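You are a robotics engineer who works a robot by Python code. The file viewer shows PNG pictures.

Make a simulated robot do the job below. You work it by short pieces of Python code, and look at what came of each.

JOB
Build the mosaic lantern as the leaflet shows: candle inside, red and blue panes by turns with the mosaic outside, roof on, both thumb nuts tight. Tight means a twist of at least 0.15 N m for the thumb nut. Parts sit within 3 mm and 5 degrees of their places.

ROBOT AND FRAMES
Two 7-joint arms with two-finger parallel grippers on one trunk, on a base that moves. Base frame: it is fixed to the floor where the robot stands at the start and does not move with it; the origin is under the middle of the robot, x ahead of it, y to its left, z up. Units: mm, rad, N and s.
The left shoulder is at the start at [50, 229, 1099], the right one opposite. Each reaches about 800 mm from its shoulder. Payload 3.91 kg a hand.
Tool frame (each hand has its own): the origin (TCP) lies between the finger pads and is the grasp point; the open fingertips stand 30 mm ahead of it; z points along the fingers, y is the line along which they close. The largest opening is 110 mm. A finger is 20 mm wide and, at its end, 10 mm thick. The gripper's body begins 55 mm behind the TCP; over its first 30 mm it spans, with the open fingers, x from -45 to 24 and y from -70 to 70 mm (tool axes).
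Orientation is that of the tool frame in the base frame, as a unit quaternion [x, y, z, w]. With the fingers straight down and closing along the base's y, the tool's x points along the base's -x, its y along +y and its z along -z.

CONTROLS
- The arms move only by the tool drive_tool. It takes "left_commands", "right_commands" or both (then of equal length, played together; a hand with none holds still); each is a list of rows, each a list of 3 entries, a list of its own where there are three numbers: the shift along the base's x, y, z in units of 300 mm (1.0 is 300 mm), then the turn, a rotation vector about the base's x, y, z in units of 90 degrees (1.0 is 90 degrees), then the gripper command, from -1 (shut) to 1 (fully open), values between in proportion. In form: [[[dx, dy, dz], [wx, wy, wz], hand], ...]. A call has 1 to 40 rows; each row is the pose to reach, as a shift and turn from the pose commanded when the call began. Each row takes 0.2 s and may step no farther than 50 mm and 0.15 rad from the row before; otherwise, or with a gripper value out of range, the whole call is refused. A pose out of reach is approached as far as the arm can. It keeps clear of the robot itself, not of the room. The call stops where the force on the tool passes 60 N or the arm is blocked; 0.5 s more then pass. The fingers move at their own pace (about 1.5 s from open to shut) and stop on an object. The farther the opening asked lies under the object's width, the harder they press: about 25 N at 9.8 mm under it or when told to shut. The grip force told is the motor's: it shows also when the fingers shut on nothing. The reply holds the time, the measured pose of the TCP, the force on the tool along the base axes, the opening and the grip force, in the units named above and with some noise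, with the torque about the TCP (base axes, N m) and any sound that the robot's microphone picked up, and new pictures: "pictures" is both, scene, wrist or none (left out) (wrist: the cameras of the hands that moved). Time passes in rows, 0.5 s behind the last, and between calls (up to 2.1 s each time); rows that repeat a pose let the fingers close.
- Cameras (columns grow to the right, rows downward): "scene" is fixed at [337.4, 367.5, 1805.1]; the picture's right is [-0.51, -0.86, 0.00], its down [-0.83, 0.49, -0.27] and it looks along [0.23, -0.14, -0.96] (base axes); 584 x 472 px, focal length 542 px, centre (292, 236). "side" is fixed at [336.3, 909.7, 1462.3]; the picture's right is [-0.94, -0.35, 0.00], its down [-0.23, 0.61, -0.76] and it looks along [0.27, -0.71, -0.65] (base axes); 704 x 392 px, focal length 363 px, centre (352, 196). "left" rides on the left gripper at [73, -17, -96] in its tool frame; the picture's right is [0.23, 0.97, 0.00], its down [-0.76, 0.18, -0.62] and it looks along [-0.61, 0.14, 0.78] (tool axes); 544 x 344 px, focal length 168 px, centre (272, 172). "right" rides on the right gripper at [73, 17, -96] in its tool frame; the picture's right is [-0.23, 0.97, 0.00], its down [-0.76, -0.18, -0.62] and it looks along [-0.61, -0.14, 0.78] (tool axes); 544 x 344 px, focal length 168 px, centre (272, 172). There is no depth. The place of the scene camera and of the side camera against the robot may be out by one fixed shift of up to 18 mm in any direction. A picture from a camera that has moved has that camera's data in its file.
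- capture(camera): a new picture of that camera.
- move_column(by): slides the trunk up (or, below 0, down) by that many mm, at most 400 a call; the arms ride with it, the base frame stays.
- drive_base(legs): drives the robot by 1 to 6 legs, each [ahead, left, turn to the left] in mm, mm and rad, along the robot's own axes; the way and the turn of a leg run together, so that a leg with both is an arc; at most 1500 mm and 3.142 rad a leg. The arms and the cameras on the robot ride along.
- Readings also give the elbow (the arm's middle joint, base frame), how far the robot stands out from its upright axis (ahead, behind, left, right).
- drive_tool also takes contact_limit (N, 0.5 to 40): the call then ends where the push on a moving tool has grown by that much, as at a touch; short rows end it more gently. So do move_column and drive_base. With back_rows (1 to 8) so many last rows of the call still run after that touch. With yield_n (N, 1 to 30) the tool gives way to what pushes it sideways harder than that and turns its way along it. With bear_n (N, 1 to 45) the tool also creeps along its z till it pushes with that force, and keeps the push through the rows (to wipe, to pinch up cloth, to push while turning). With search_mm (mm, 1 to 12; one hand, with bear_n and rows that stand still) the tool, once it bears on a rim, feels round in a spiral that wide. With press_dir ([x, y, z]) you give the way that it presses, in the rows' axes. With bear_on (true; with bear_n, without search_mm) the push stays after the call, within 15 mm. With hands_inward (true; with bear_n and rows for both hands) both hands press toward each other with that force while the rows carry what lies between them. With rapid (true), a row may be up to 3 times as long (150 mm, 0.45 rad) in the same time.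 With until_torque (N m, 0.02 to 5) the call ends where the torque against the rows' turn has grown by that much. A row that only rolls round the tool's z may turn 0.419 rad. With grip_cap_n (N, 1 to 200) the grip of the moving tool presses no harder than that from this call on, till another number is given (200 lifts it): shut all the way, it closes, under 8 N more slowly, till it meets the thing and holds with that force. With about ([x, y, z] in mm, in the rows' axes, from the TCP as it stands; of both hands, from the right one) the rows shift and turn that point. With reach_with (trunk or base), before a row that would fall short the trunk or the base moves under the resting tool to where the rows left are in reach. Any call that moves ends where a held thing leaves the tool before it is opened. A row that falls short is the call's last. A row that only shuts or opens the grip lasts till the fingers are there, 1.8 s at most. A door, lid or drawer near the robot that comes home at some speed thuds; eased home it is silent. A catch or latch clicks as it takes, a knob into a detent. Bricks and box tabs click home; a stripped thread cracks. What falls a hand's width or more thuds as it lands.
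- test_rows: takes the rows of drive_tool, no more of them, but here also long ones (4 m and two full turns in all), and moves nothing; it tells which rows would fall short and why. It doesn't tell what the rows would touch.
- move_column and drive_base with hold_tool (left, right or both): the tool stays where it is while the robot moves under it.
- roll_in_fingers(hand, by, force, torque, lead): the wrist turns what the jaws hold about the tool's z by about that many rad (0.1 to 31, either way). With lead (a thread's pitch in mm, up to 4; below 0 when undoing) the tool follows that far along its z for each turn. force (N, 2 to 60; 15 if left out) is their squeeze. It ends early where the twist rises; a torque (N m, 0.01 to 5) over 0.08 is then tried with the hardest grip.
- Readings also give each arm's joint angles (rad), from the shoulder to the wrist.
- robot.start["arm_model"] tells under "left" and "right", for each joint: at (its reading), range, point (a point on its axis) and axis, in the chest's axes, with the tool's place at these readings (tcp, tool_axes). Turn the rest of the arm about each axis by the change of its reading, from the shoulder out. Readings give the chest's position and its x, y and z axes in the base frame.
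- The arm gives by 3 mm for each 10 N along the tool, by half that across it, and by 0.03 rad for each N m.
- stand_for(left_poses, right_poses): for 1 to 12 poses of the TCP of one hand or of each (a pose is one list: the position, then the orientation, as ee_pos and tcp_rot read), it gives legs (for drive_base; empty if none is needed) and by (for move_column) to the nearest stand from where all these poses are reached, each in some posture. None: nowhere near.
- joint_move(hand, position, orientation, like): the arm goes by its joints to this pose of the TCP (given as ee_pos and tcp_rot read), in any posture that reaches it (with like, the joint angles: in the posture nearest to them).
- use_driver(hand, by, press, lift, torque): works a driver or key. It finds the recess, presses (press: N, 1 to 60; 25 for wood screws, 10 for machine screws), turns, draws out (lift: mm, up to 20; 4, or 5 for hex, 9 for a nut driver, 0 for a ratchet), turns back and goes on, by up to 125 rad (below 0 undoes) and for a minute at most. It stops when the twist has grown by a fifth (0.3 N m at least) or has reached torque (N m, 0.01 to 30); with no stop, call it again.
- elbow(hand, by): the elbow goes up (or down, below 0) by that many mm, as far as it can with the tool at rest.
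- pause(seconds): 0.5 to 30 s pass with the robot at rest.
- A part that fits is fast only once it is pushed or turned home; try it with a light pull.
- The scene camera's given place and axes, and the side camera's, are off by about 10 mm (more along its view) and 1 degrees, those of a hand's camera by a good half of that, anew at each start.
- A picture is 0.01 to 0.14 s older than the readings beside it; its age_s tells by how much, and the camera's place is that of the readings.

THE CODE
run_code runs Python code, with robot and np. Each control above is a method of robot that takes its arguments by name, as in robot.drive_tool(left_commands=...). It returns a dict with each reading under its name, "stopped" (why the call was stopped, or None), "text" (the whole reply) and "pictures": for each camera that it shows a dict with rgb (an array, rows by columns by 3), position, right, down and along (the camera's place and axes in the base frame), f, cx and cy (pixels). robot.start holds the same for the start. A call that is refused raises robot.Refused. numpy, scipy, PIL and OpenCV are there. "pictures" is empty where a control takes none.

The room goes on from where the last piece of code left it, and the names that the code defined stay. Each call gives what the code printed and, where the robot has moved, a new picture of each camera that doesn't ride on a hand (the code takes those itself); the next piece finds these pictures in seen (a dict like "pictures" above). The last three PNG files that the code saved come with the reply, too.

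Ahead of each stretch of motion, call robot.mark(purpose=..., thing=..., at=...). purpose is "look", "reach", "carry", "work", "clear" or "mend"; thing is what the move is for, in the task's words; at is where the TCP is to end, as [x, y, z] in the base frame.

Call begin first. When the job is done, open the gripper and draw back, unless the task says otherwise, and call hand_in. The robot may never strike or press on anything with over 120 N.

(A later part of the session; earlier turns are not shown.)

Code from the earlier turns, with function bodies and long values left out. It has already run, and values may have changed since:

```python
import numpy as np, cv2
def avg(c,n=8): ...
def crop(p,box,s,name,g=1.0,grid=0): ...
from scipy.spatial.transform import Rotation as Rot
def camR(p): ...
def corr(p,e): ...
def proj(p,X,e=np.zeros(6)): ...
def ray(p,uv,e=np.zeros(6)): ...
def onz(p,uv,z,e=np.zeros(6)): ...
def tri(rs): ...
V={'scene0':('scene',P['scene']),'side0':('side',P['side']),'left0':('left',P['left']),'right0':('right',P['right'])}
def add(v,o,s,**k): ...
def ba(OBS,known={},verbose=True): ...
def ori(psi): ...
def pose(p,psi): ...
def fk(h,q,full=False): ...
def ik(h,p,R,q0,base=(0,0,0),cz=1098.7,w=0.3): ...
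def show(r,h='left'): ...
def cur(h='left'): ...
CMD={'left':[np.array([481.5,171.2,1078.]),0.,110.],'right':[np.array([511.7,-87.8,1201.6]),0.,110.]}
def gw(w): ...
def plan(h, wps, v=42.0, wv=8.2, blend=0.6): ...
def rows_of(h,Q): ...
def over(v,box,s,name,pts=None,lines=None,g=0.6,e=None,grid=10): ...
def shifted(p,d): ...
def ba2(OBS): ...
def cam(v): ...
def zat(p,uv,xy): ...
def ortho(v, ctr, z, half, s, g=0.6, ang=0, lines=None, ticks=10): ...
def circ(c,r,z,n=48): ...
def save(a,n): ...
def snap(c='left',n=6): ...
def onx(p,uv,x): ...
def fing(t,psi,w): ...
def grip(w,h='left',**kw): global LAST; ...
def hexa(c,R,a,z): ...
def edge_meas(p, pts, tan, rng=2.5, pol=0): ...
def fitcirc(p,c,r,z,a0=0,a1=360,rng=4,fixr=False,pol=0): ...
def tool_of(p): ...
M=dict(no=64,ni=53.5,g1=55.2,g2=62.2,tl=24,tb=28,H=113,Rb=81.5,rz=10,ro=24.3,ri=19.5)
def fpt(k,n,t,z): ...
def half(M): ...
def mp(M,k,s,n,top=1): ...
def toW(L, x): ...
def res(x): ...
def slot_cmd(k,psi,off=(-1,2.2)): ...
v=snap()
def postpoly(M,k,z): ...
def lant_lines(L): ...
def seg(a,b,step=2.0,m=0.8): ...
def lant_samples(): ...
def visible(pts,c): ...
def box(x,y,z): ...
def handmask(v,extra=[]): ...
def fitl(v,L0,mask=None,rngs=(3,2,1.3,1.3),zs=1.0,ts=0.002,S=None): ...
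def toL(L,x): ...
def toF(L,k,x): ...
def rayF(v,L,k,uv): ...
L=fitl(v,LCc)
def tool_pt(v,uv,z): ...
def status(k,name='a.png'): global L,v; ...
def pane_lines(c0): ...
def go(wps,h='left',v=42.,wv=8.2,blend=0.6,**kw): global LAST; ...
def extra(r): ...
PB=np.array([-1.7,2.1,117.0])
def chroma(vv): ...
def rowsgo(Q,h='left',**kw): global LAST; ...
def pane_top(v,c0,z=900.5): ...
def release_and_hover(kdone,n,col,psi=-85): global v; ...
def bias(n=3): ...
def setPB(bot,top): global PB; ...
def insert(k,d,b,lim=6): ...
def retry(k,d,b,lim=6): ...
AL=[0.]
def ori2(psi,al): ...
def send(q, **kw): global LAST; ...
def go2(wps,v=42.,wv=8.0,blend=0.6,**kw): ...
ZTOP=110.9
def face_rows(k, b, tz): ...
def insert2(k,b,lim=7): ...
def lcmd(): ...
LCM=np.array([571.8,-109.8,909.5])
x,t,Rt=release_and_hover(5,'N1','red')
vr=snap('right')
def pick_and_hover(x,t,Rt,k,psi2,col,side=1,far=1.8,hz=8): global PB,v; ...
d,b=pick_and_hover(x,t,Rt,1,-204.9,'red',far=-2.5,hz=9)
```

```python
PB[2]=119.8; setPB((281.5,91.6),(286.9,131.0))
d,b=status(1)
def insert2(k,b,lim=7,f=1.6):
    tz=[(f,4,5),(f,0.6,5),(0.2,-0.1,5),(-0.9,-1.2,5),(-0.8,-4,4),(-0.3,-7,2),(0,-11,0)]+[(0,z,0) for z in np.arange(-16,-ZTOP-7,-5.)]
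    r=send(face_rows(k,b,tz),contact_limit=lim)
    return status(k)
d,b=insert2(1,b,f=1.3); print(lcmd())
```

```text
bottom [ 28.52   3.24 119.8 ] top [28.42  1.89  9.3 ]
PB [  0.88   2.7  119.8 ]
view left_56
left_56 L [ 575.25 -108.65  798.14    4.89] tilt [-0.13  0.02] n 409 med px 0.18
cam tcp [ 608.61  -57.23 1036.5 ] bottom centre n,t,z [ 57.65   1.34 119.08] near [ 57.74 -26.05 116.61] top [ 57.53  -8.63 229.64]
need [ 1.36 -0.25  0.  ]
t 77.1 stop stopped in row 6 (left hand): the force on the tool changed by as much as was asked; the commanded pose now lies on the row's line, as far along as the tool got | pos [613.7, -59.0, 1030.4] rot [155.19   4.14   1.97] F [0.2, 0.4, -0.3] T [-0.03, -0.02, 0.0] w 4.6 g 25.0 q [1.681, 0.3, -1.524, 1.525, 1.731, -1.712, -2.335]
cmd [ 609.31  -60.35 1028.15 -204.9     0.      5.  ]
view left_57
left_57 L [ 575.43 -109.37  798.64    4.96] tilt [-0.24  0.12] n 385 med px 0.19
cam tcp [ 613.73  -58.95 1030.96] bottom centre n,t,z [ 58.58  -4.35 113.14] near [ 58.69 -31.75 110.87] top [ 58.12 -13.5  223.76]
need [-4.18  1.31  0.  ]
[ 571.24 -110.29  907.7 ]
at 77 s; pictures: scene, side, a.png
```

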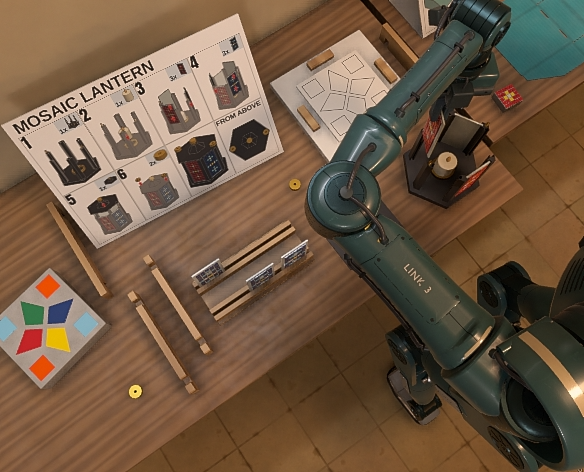

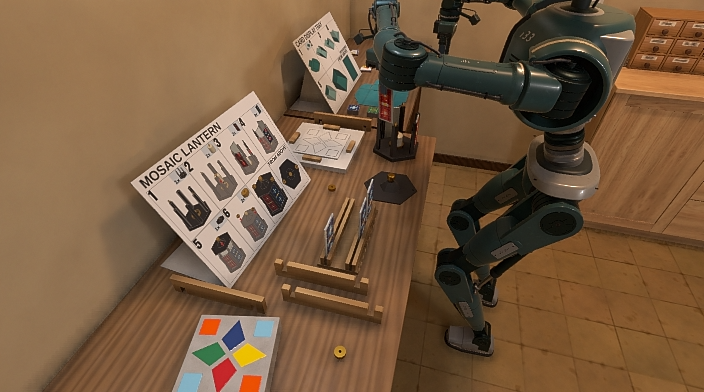

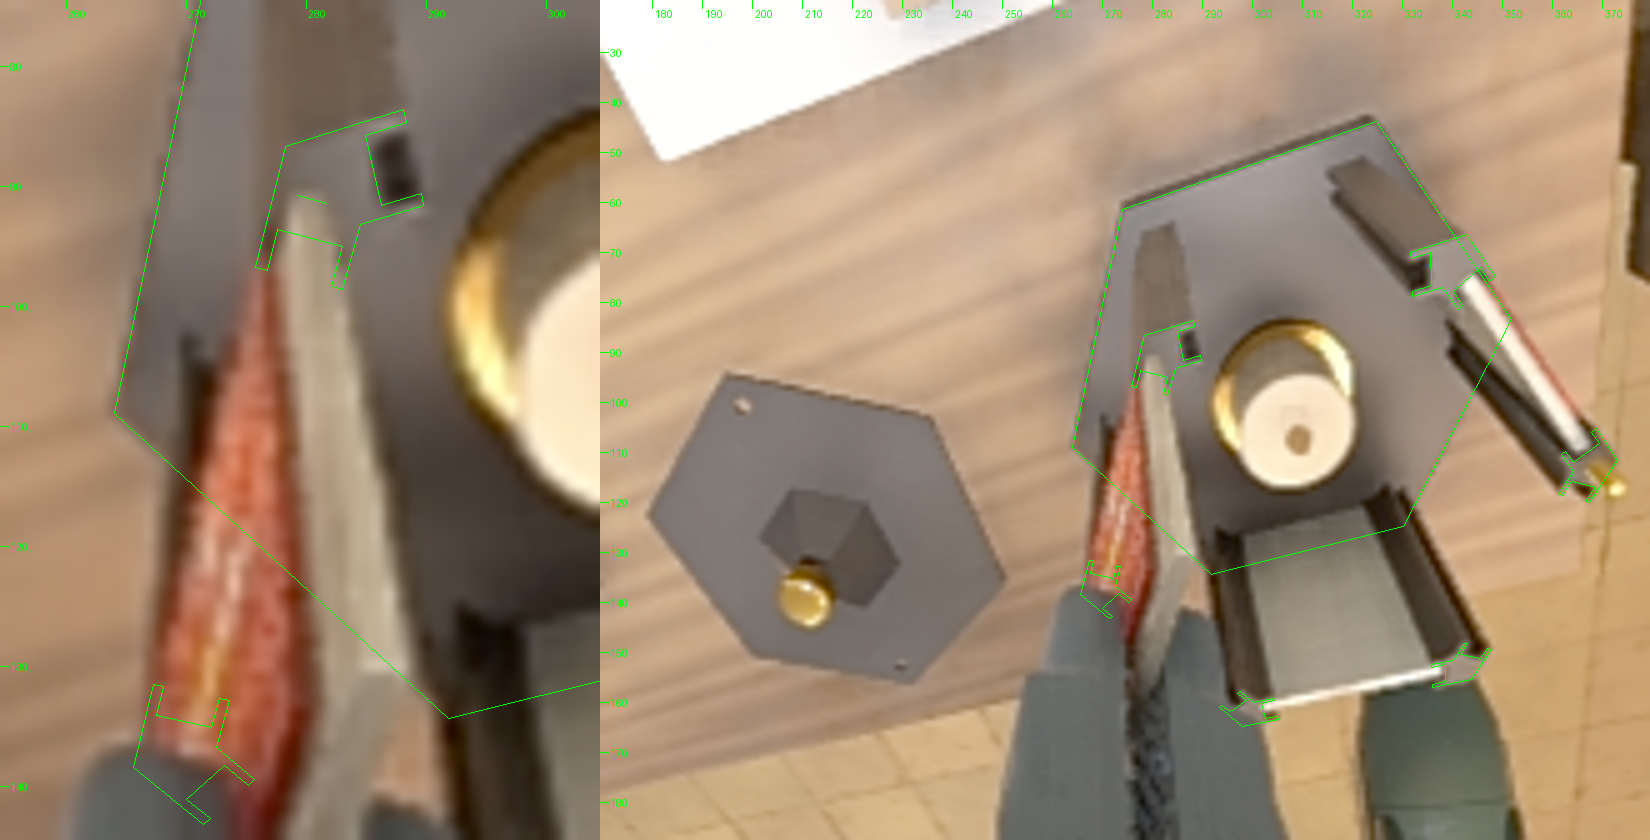

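```python
# bookkeeping: the stop left the aim about at the 4th/5th row
CMD['left'][0]=np.array([611.0,-61.0,1030.0]); AL[0]=4.6
robot.mark(purpose='mend',thing='red pane',at=[606,-58,1033])
r=send(face_rows(1,b,[(-3.5,4.5,5),(2.5,5.5,6)]))
d,b=status(1)
```

```text
t 77.8 stop None | pos [609.0, -57.5, 1033.6] rot [155.21   5.73   2.79] F [0.2, -0.9, -0.6] T [0.03, 0.01, 0.05] w 4.6 g 25.1 q [1.682, 0.295, -1.522, 1.515, 1.751, -1.735, -2.335]
cmd [ 607.19  -59.88 1033.01 -204.9     0.      6.  ]
view left_58
left_58 L [ 572.74 -109.51  799.46    5.07] tilt [-0.13  0.43] n 414 med px 0.18
cam tcp [ 609.69  -58.86 1033.67] bottom centre n,t,z [ 58.31   0.79 115.34] near [ 58.38 -26.57 112.48] top [ 57.64 -10.75 225.74]
need [ 0.58 -0.62  0.  ]
at 78 s; pictures: scene, side, a.png
```

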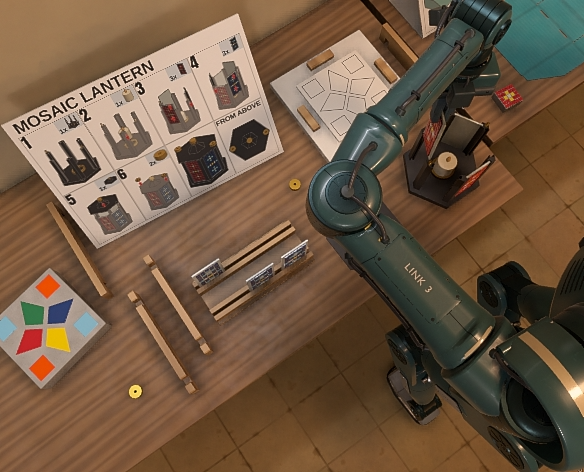

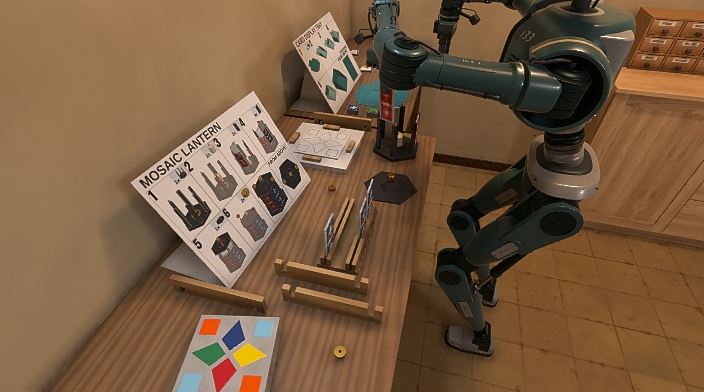

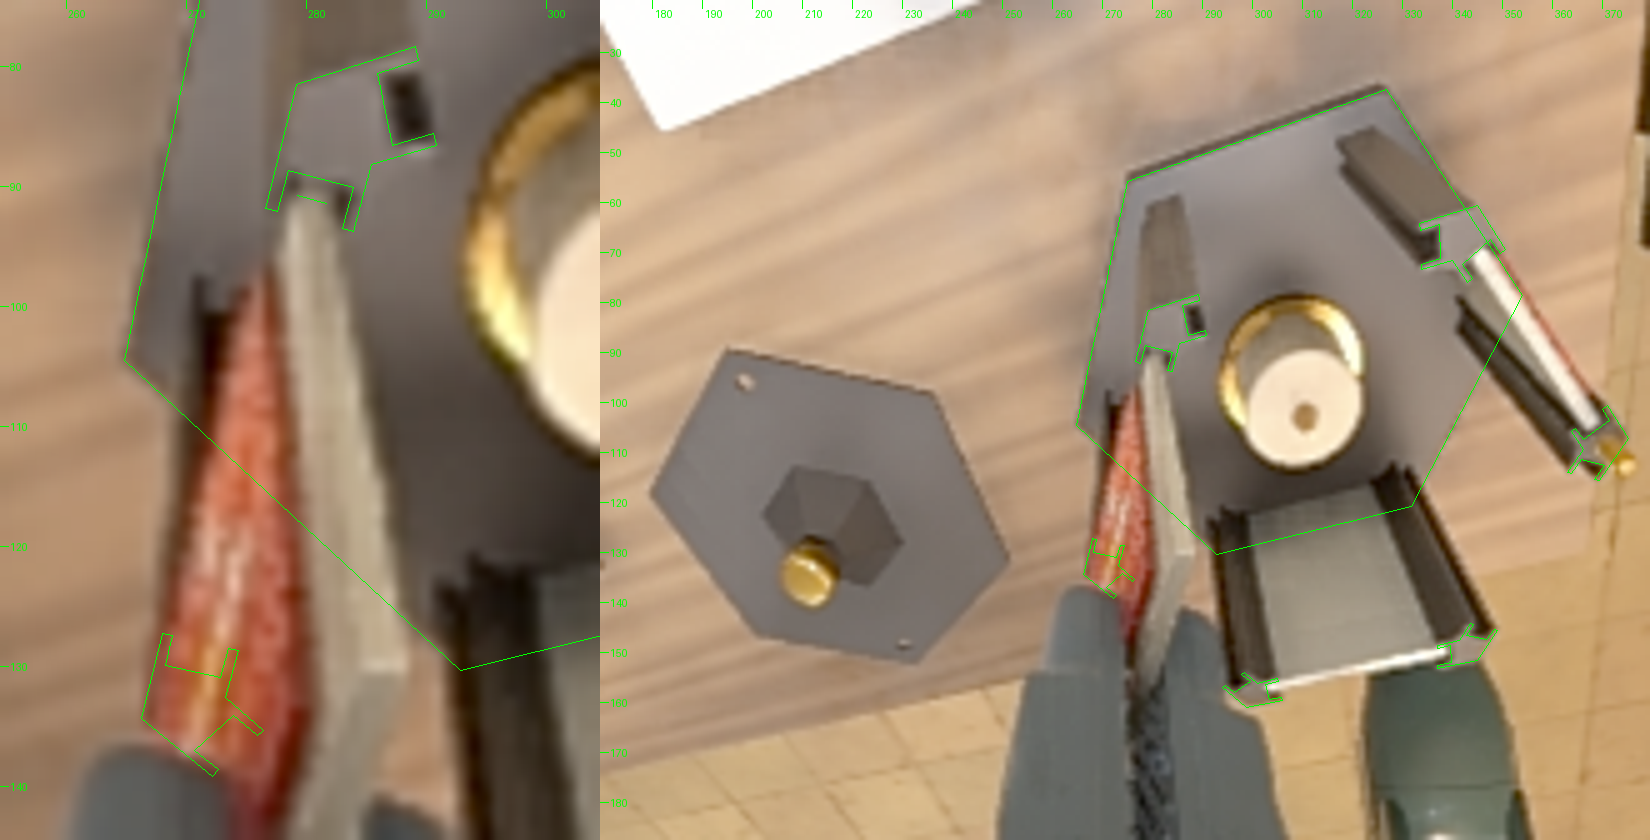

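```python
AL[0]=6.25
def insert2(k,b,lim=7,f=2.6,sg=1):
    h=b[2]-ZTOP
    tz=([(f,4.2,6)] if h>5.5 else [(f,3.2,6)])+[(f,0.6,6),(0.8,-0.3,6),(-1.1,-1.3,6),(-1.0,-4.5,4.5),(-0.4,-7.5,2.2),(0,-11,0)]+[(0,z,0) for z in np.arange(-16,-ZTOP-7,-5.)]
    r=send(face_rows(k,b,[(a*sg,z,c*sg) for a,z,c in tz]),contact_limit=lim)
    return status(k)
robot.mark(purpose='carry',thing='red pane',at=[598,-56,917])
d,b=insert2(1,b,f=2.2); print(lcmd())
```

```text
t 84.3 stop stopped in row 28 (left hand): the force on the tool changed by as much as was asked; the commanded pose now lies on the row's line, as far along as the tool got | pos [597.9, -53.2, 917.5] rot [155.4    0.25  -0.06] F [0.3, 0.3, 0.0] T [-0.07, -0.06, -0.02] w 4.6 g 24.7 q [1.492, 0.37, -1.639, 1.676, 1.494, -1.482, -2.258]
cmd [ 595.94  -55.    917.5  -204.9     0.      0.  ]
view left_59
left_59 L [ 575.05 -109.48  798.83    5.05] tilt [-0.09  0.03] n 314 med px 0.19
cam tcp [599.06 -54.18 917.18] bottom centre n,t,z [57.13  1.01 -1.35] near [ 57.26 -26.49  -1.43] top [ 57.36   0.66 109.65]
need [1.28 0.36 0.  ]
[ 571.97 -110.12  911.03]
at 84 s; pictures: scene, side, a.png
```

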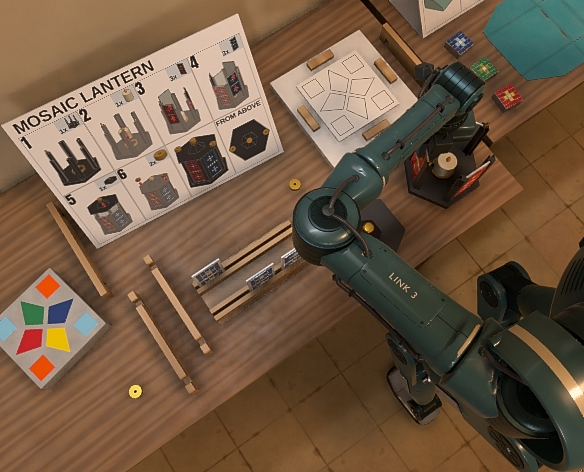

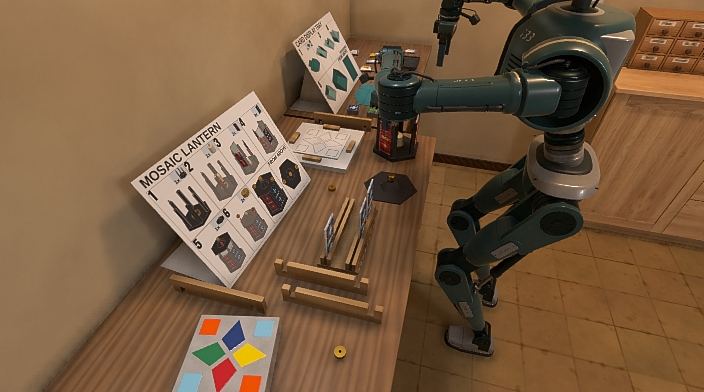

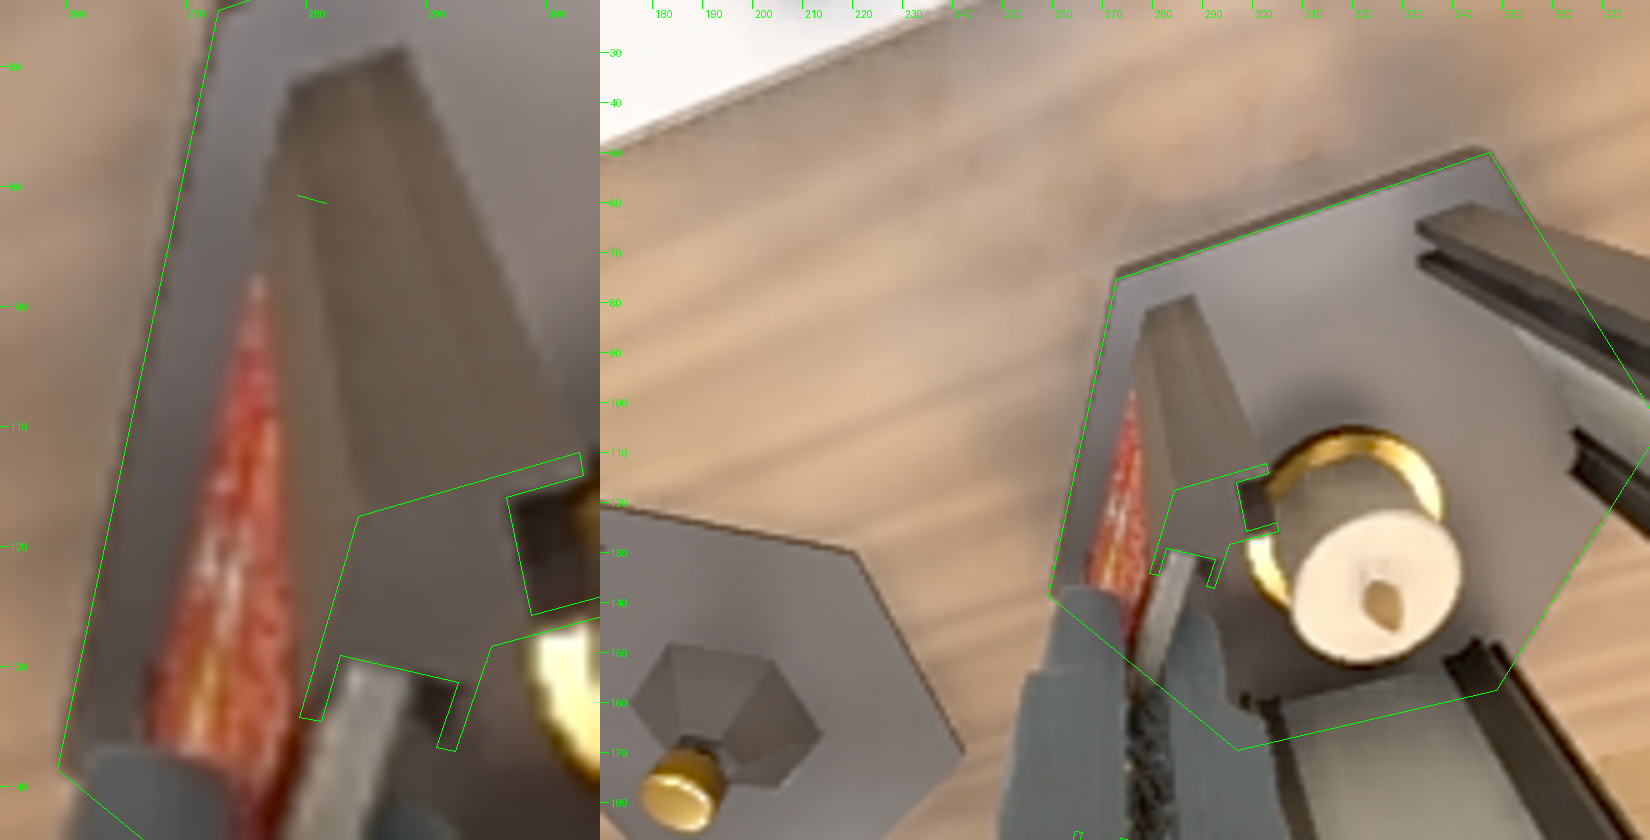

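```python
x,t,Rt=release_and_hover(1,'N3','blue')
def pick_and_hover(x,t,Rt,k,psi2,col,side=1,far=2.6,hz=9,sg=1):
    global PB,v
    p,psi,w=CMD['left']; yo=1.3+0.9*side
    d=Rt@(Rt.T@(np.r_[x[:2],900.5]-t)-[0.2,yo,0]); xy=p[:2]+0.8*d[:2]; zg=907.0
    if np.linalg.norm(d[:2])>5: print('PANE OFF'); return None,None
    go([((*xy,925),psi,21),((*xy,zg),psi,18)],v=20)
    v0=snap(); t0,R0_=tool_of(V[v0][1]); x0,q=pane_top(v0,x); it=R0_.T@(np.r_[x0[:2],900.5]-t0); print('in tool',it)
    im0=ortho(v0,t0,900.5,(50,15),10,g=1,ang=5,lines=[q])
    if abs(it[0])>4 or abs(it[1]-yo)>3: save(im0,'b.png'); print('NOT GRIPPED'); return None,None
    r=grip(0); v1=snap(); save(np.vstack([im0,ortho(v1,t0,900.5,(50,15),10,g=1,ang=5,lines=[q])]),'b.png')
    if not 3.5<r['left_width']<6.5: print('BAD GRIP'); return None,None
    PB=np.array([it[0]-0.5,yo+0.3,117+0.7*(it[2]-6.4)]); print('PB',PB)
    c=LCM+Rot.from_euler('z',5.13,degrees=True).apply(fpt(k,58,0,hz))-ori(psi2).apply([far*sg,0,0]); tg=c-ori2(psi2,6*sg).apply(PB)
    robot.mark(purpose='carry',thing=col+' pane',at=[c[0],c[1],915])
    go2([((*xy,965),psi,0,0),((*xy,1035),psi,0,0),((*(0.65*xy+0.35*tg[:2]),1064),psi+0.35*(psi2-psi),0,sg),((*tg[:2],1064),psi2,0,6*sg),(tg,psi2,0,6*sg)],v=38)
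    out=status(k); return out
LCM=np.array([572.0,-110.0,909.5])
d,b=pick_and_hover(x,t,Rt,2,-144.9,'blue',far=3.2)
```

```text
t 84.8 stop None | pos [598.0, -52.8, 916.3] rot [155.4    0.25  -0.06] F [-0.2, -0.1, 0.5] T [0.02, 0.02, -0.01] w 19.6 g 0.1 q [1.492, 0.375, -1.639, 1.679, 1.492, -1.48, -2.26]
  >> left_mean force: [0.04, -0.14, 0.32]
  >> right_mean force: [-0.06, 0.15, 0.48]
t 89.0 stop None | pos [549.8, 247.8, 940.4] rot [-84.89  -0.15   0.17] F [0.4, 0.3, -0.4] T [-0.02, 0.0, -0.01] w 22.6 g 0.1 q [1.506, 1.304, -1.593, 2.021, 1.515, -1.501, -0.761]
cmd [548.22 247.   942.  ]
view left_60
pane top [552.22 250.37   4.9 ] 37 0.14
cam tcp [549.16 249.76 940.02] pane in tool [ 0.26  2.97 39.53]
t 90.0 stop None | pos [549.4, 249.2, 906.4] rot [-84.89  -0.15   0.17] F [-0.5, 0.2, -0.3] T [0.01, -0.06, -0.01] w 19.8 g 0.1 q [1.463, 1.288, -1.66, 1.997, 1.459, -1.407, -0.761]
cmd [548.92 247.18 907.  ]
view left_61
pane top [552.08 250.1    5.06] 33 0.25
in tool [1.08 2.18 5.76]
t 90.8 stop None | pos [549.8, 249.4, 906.4] rot [-84.81  -0.4    0.1 ] F [1.5, 0.8, 0.6] T [0.05, -0.09, 0.04] w 4.4 g 24.6 q [1.463, 1.288, -1.658, 1.998, 1.456, -1.405, -0.759]
  >> left_mean force: [0.56, 0.18, 0.1]
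  >> right_mean force: [-0.19, -0.09, 0.17]
view left_62
PB [  0.58   2.5  116.55]
t 94.0 stop None | pos [546.6, -50.9, 1034.8] rot [-144.54    5.04   -3.42] F [0.1, 0.7, -0.6] T [0.05, 0.01, 0.01] w 4.4 g 24.6 q [1.672, 0.442, -1.48, 1.843, 1.791, -1.628, -1.103]
cmd [ 544.07  -55.68 1034.47 -144.9     0.      6.  ]
view left_63
left_63 L [ 575.76 -109.4   798.11    5.24] tilt [-0.18 -0.13] n 382 med px 0.21
cam tcp [ 545.2   -52.5  1033.69] bottom centre n,t,z [ 61.16   3.79 119.86] near [ 61.19 -23.56 116.97] top [ 60.7   -7.87 230.24]
need [ 4.92 -0.4   0.  ]
at 94 s; pictures: scene, side, b.png, a.png
```

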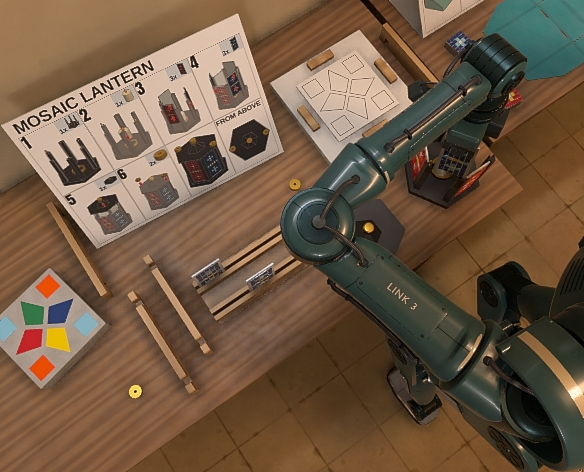

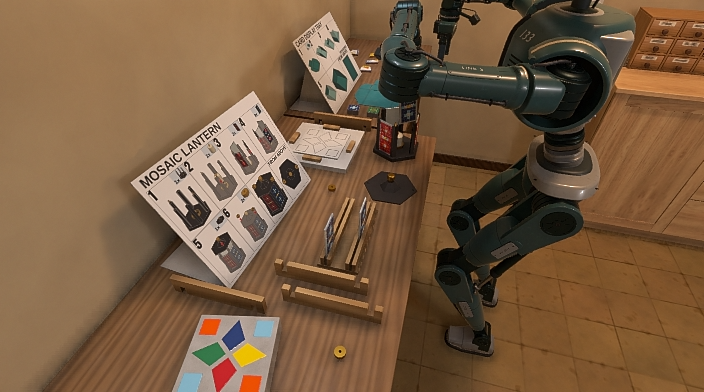

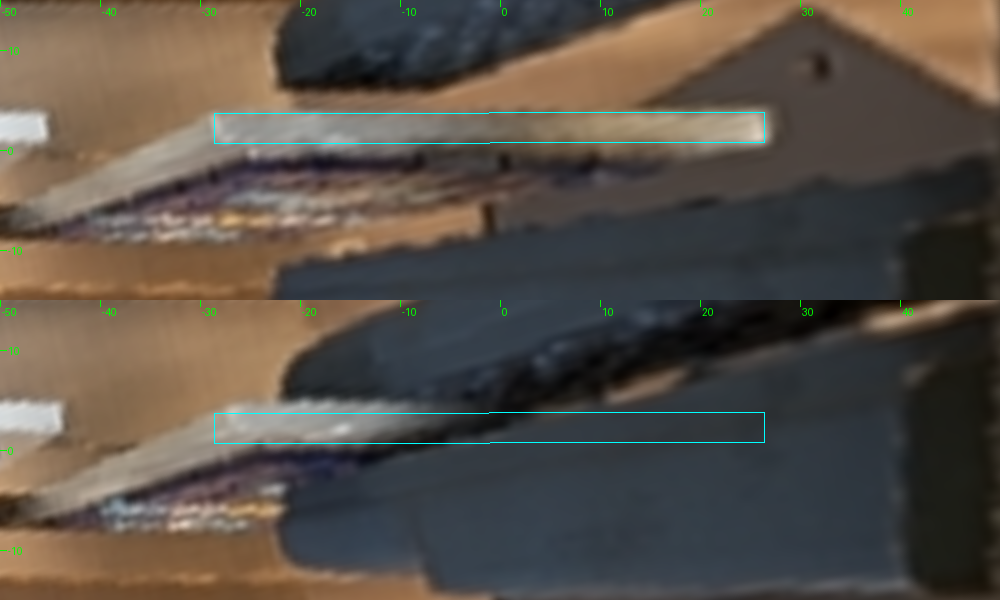

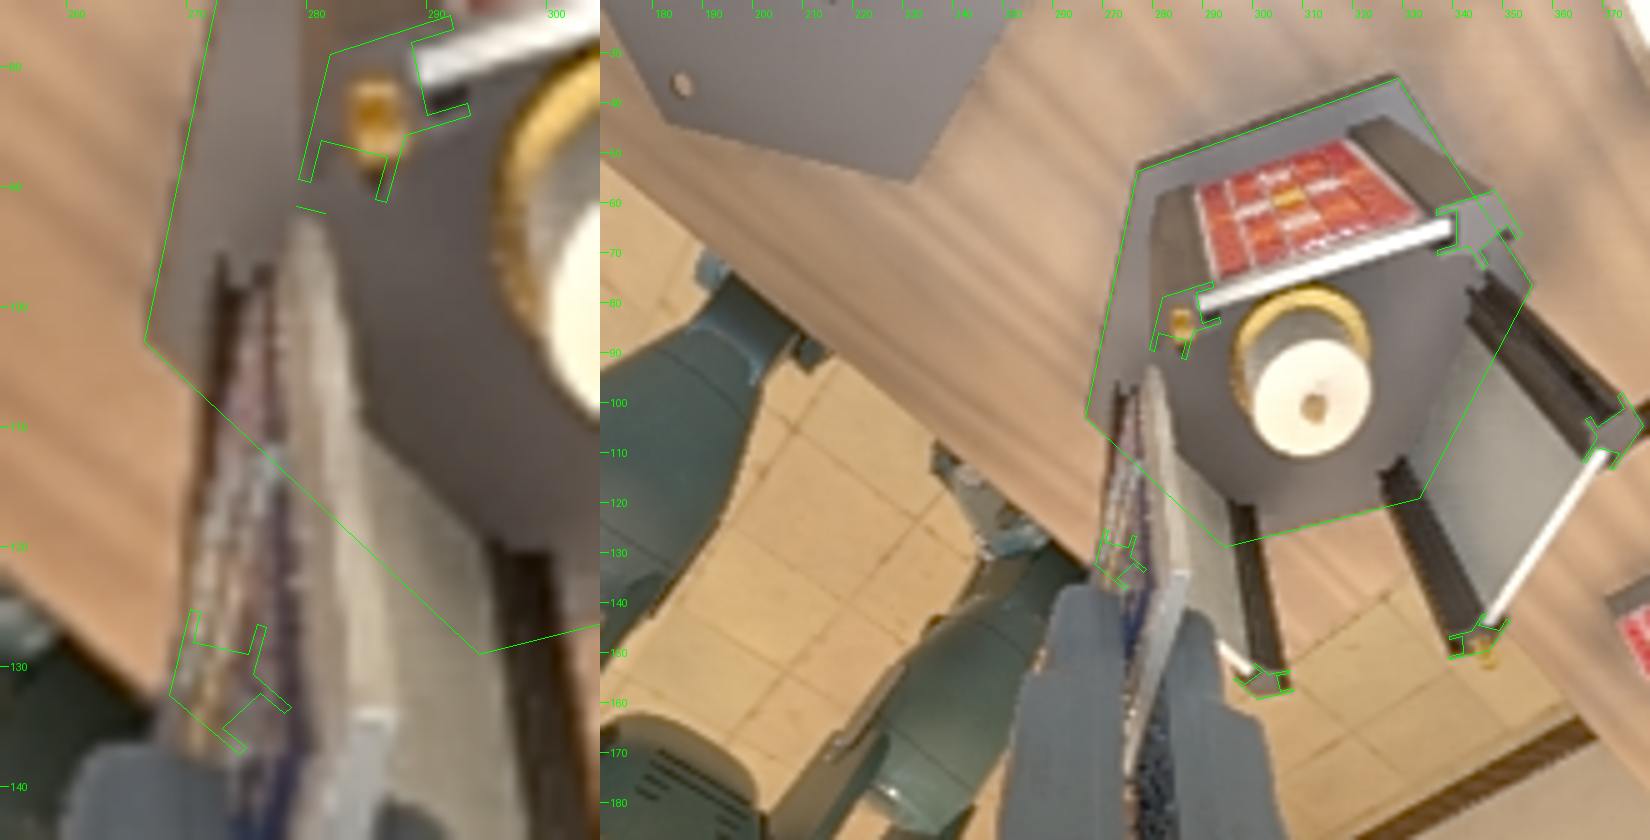

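```python
setPB((280.9,93.2),(286.3,134.1))
d,b=status(2)
def nominal(k):
    p,psi,w=CMD['left']; return Rot.from_euler('z',-60*k-5.13,degrees=True).apply(p+ori2(psi,AL[0]).apply(PB)-LCM)+[0,0,ZTOP]
def blendb(k,b,w):
    n=nominal(k); print('nominal',n,'seen',b); return np.r_[(1-w)*b[:2]+w*n[:2],b[2]]
r=send(face_rows(2,blendb(2,b,0.3),[(2.8,5.2,6)]))
d,b=status(2); blendb(2,b,0.3)
```

```text
bottom [ 27.34   2.67 116.55] top [27.59  1.48  6.05]
PB [ -0.16   2.2  116.55]
view left_64
left_64 L [ 575.74 -109.41  798.12    5.24] tilt [-0.18 -0.11] n 381 med px 0.21
cam tcp [ 545.2   -52.5  1033.69] bottom centre n,t,z [ 61.5    4.53 119.91] near [ 61.52 -22.82 117.03] top [ 61.07  -7.11 230.3 ]
need [ 5.71 -0.24  0.  ]
nominal [ 58.3    3.93 119.98] seen [ 61.5    4.53 119.91]
t 94.6 stop None | pos [547.6, -52.4, 1030.0] rot [-144.39    5.04   -3.43] F [0.0, 0.0, -1.0] T [0.04, -0.02, -0.02] w 4.4 g 24.5 q [1.665, 0.435, -1.484, 1.834, 1.784, -1.625, -1.108]
cmd [ 546.79  -56.87 1030.66 -144.9     0.      6.  ]
view left_65
left_65 L [ 576.13 -109.18  797.37    5.2 ] tilt [-0.09 -0.04] n 392 med px 0.19
cam tcp [ 547.96  -53.92 1029.8 ] bottom centre n,t,z [ 59.24   3.81 116.65] near [ 59.32 -23.54 113.73] top [ 58.82  -7.99 227.02]
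need [3.82 1.18 0.  ]
nominal [ 55.77   2.39 116.16] seen [ 59.24   3.81 116.65]
at 95 s; pictures: scene, side, a.png
```

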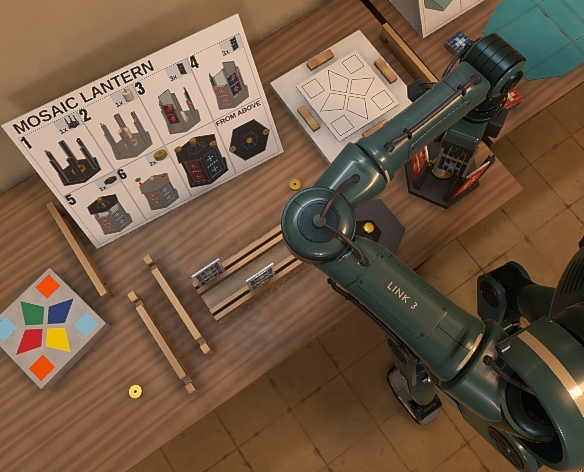

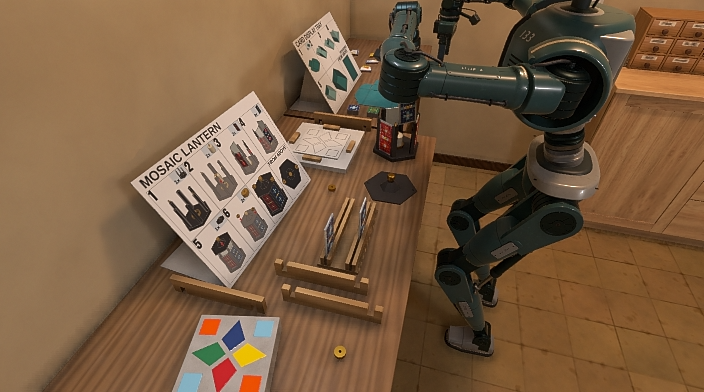

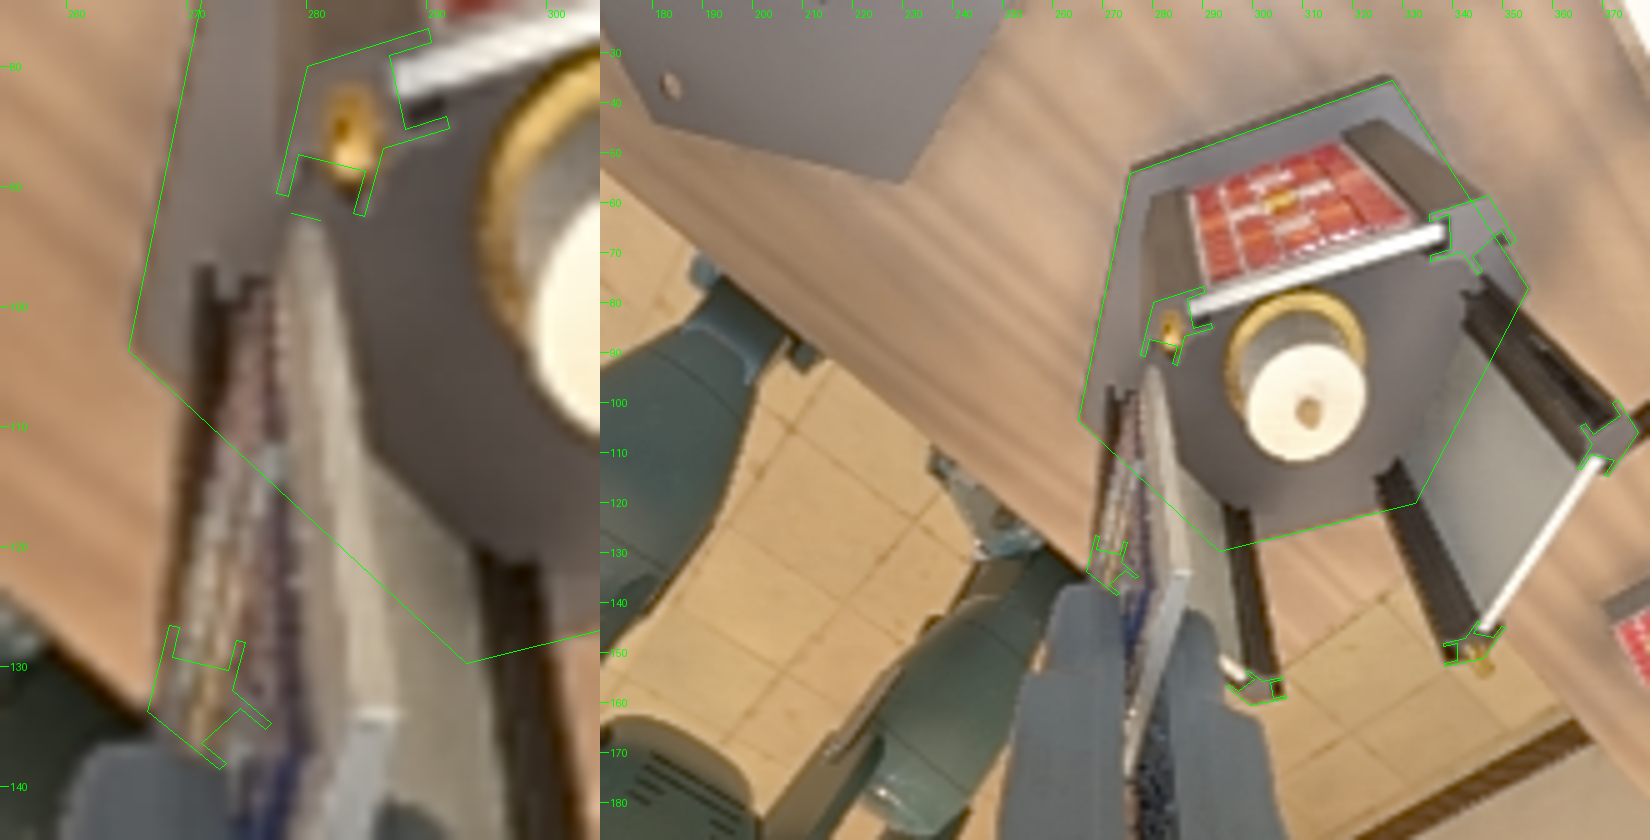

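```python
d,b=insert2(2,blendb(2,b,0.1),f=2.6); print(lcmd())
```

```text
nominal [ 55.77   2.39 116.16] seen [ 59.24   3.81 116.65]
t 100.9 stop stopped in row 28 (left hand): the force on the tool changed by as much as was asked; the commanded pose now lies on the row's line, as far along as the tool got | pos [541.0, -58.3, 914.0] rot [-144.72    0.11   -0.03] F [-1.7, 1.9, 0.8] T [0.13, 0.05, 0.05] w 4.4 g 24.8 q [1.496, 0.393, -1.674, 1.885, 1.466, -1.466, -1.023]
cmd [ 540.34  -62.49  914.04 -144.9     0.      0.  ]
view left_66
left_66 L [ 576.8  -108.86  798.94    5.26] tilt [-0.05 -0.07] n 284 med px 0.2
cam tcp [542.98 -59.93 914.8 ] bottom centre n,t,z [57.11 -0.03 -0.6 ] near [ 57.16 -27.53  -0.72] top [ 57.1   -0.51 110.4 ]
need [-0.54  0.71  0.  ]
[ 574.01 -111.32  910.06]
at 101 s; pictures: scene, side, a.png
```

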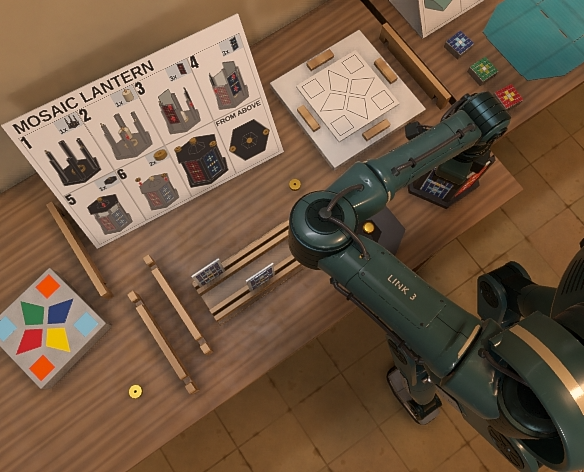

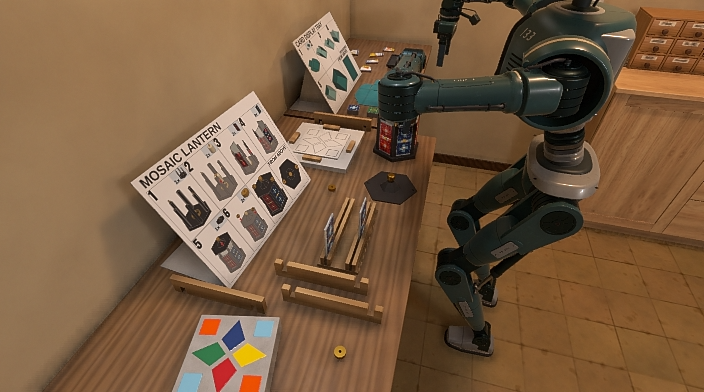

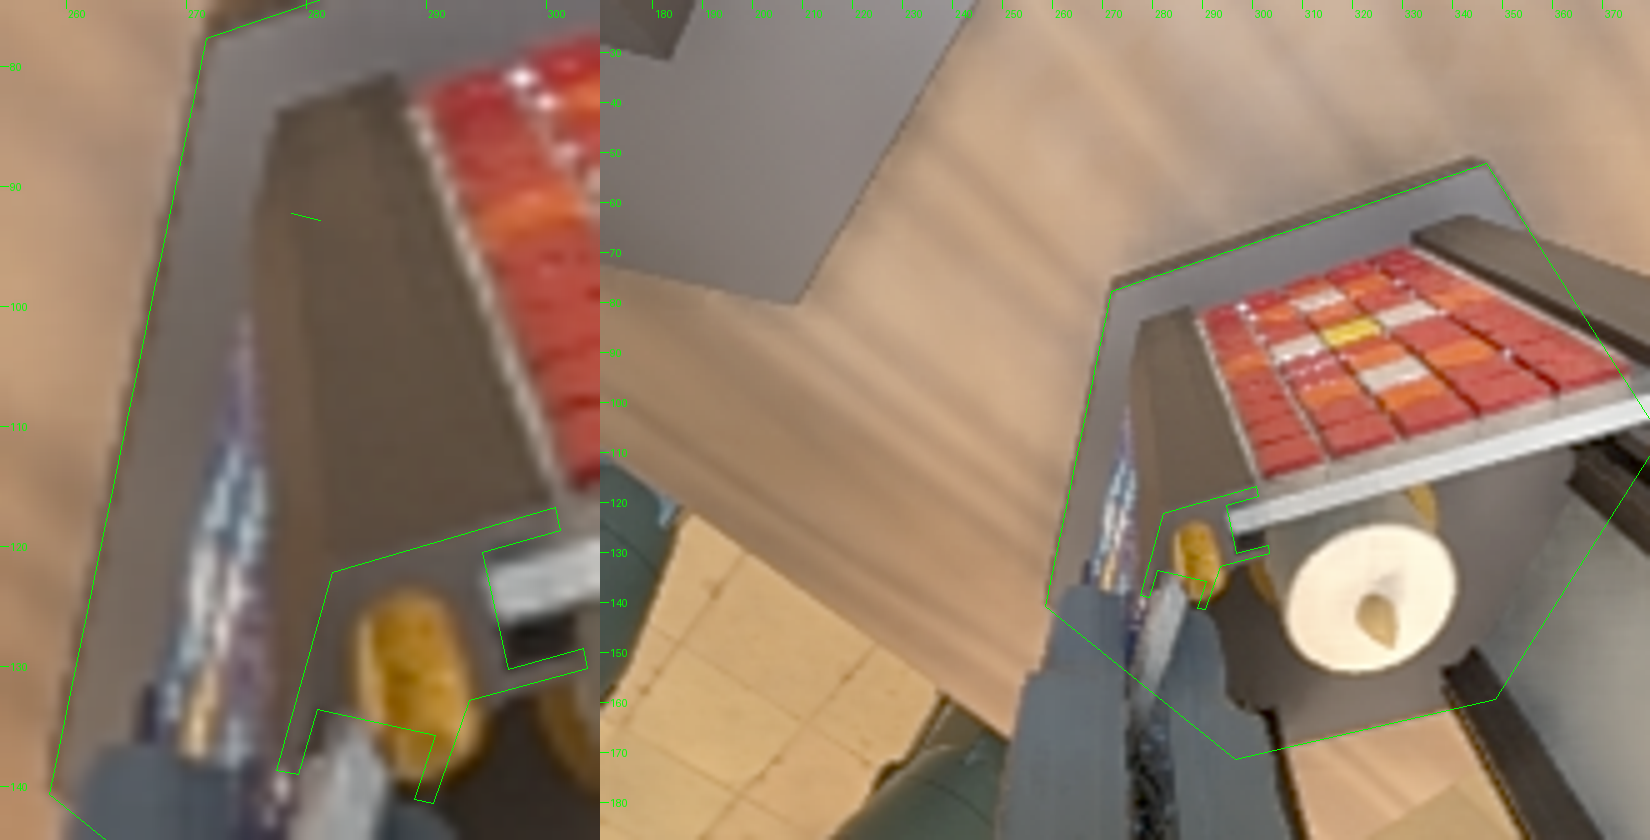

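```python
x,t,Rt=release_and_hover(2,'F1','blue')
LCM=np.array([572.3,-110.3,909.8])
d,b=pick_and_hover(x,t,Rt,4,-24.9,'blue',far=3.2,sg=-1)
```

```text
t 101.5 stop None | pos [543.5, -61.1, 915.2] rot [-144.72    0.11   -0.03] F [0.0, 0.7, 0.0] T [0.01, -0.01, 0.01] w 19.9 g 0.1 q [1.496, 0.391, -1.672, 1.881, 1.466, -1.466, -1.025]
  >> left_mean force: [-0.4, 0.45, 0.09]
  >> right_mean force: [0.2, 0.48, -0.22]
t 104.9 stop None | pos [596.9, 399.6, 943.8] rot [-85.06  -0.08  -0.08] F [0.8, 0.4, -0.2] T [0.01, 0.01, 0.01] w 22.7 g 0.0 q [1.543, 1.339, -1.611, 1.518, 1.569, -1.501, -1.304]
cmd [595.53 399.28 942.  ]
view left_67
pane top [598.74 398.26   5.76] 42 0.4
cam tcp [598.86 398.05 944.8 ] pane in tool [ 0.33 -0.17 44.3 ]
t 105.9 stop None | pos [595.1, 401.3, 907.4] rot [-85.06  -0.08  -0.08] F [-0.3, -0.1, 0.0] T [-0.01, -0.03, -0.03] w 19.7 g 0.0 q [1.466, 1.335, -1.632, 1.51, 1.559, -1.405, -1.309]
cmd [593.7  399.14 907.  ]
view left_68
pane top [598.8  399.71   4.79] 36 0.23
in tool [-0.83  2.62  6.9 ]
t 106.7 stop None | pos [595.9, 402.5, 908.2] rot [-84.89  -0.41  -0.06] F [2.2, -0.9, 0.5] T [0.04, -0.17, 0.07] w 4.8 g 25.3 q [1.468, 1.339, -1.63, 1.511, 1.557, -1.401, -1.307]
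  >> left_mean force: [0.81, 0.01, 0.1]
  >> right_mean force: [0.3, 0.33, -0.16]
view left_69
PB [ -1.33   2.5  117.35]
t 111.3 stop None | pos [555.1, -168.4, 1035.6] rot [-24.99   5.03   2.76] F [-0.2, 0.2, -1.0] T [-0.02, 0.0, 0.03] w 4.8 g 25.3 q [1.772, 0.003, -1.592, 1.442, 1.855, -1.637, 1.009]
cmd [ 553.88 -168.45 1035.65  -24.9     0.     -6.  ]
view left_70
left_70 L [ 573.65 -108.06  799.46    5.44] tilt [0.11 0.22] n 332 med px 0.31
cam tcp [ 555.7  -168.95 1036.28] bottom centre n,t,z [ 59.64  -2.3  119.97] near [ 59.54 -29.66 122.69] top [ 60.28   8.68 230.42]
need [2.77 0.54 0.  ]
at 111 s; pictures: scene, side, b.png, a.png
```

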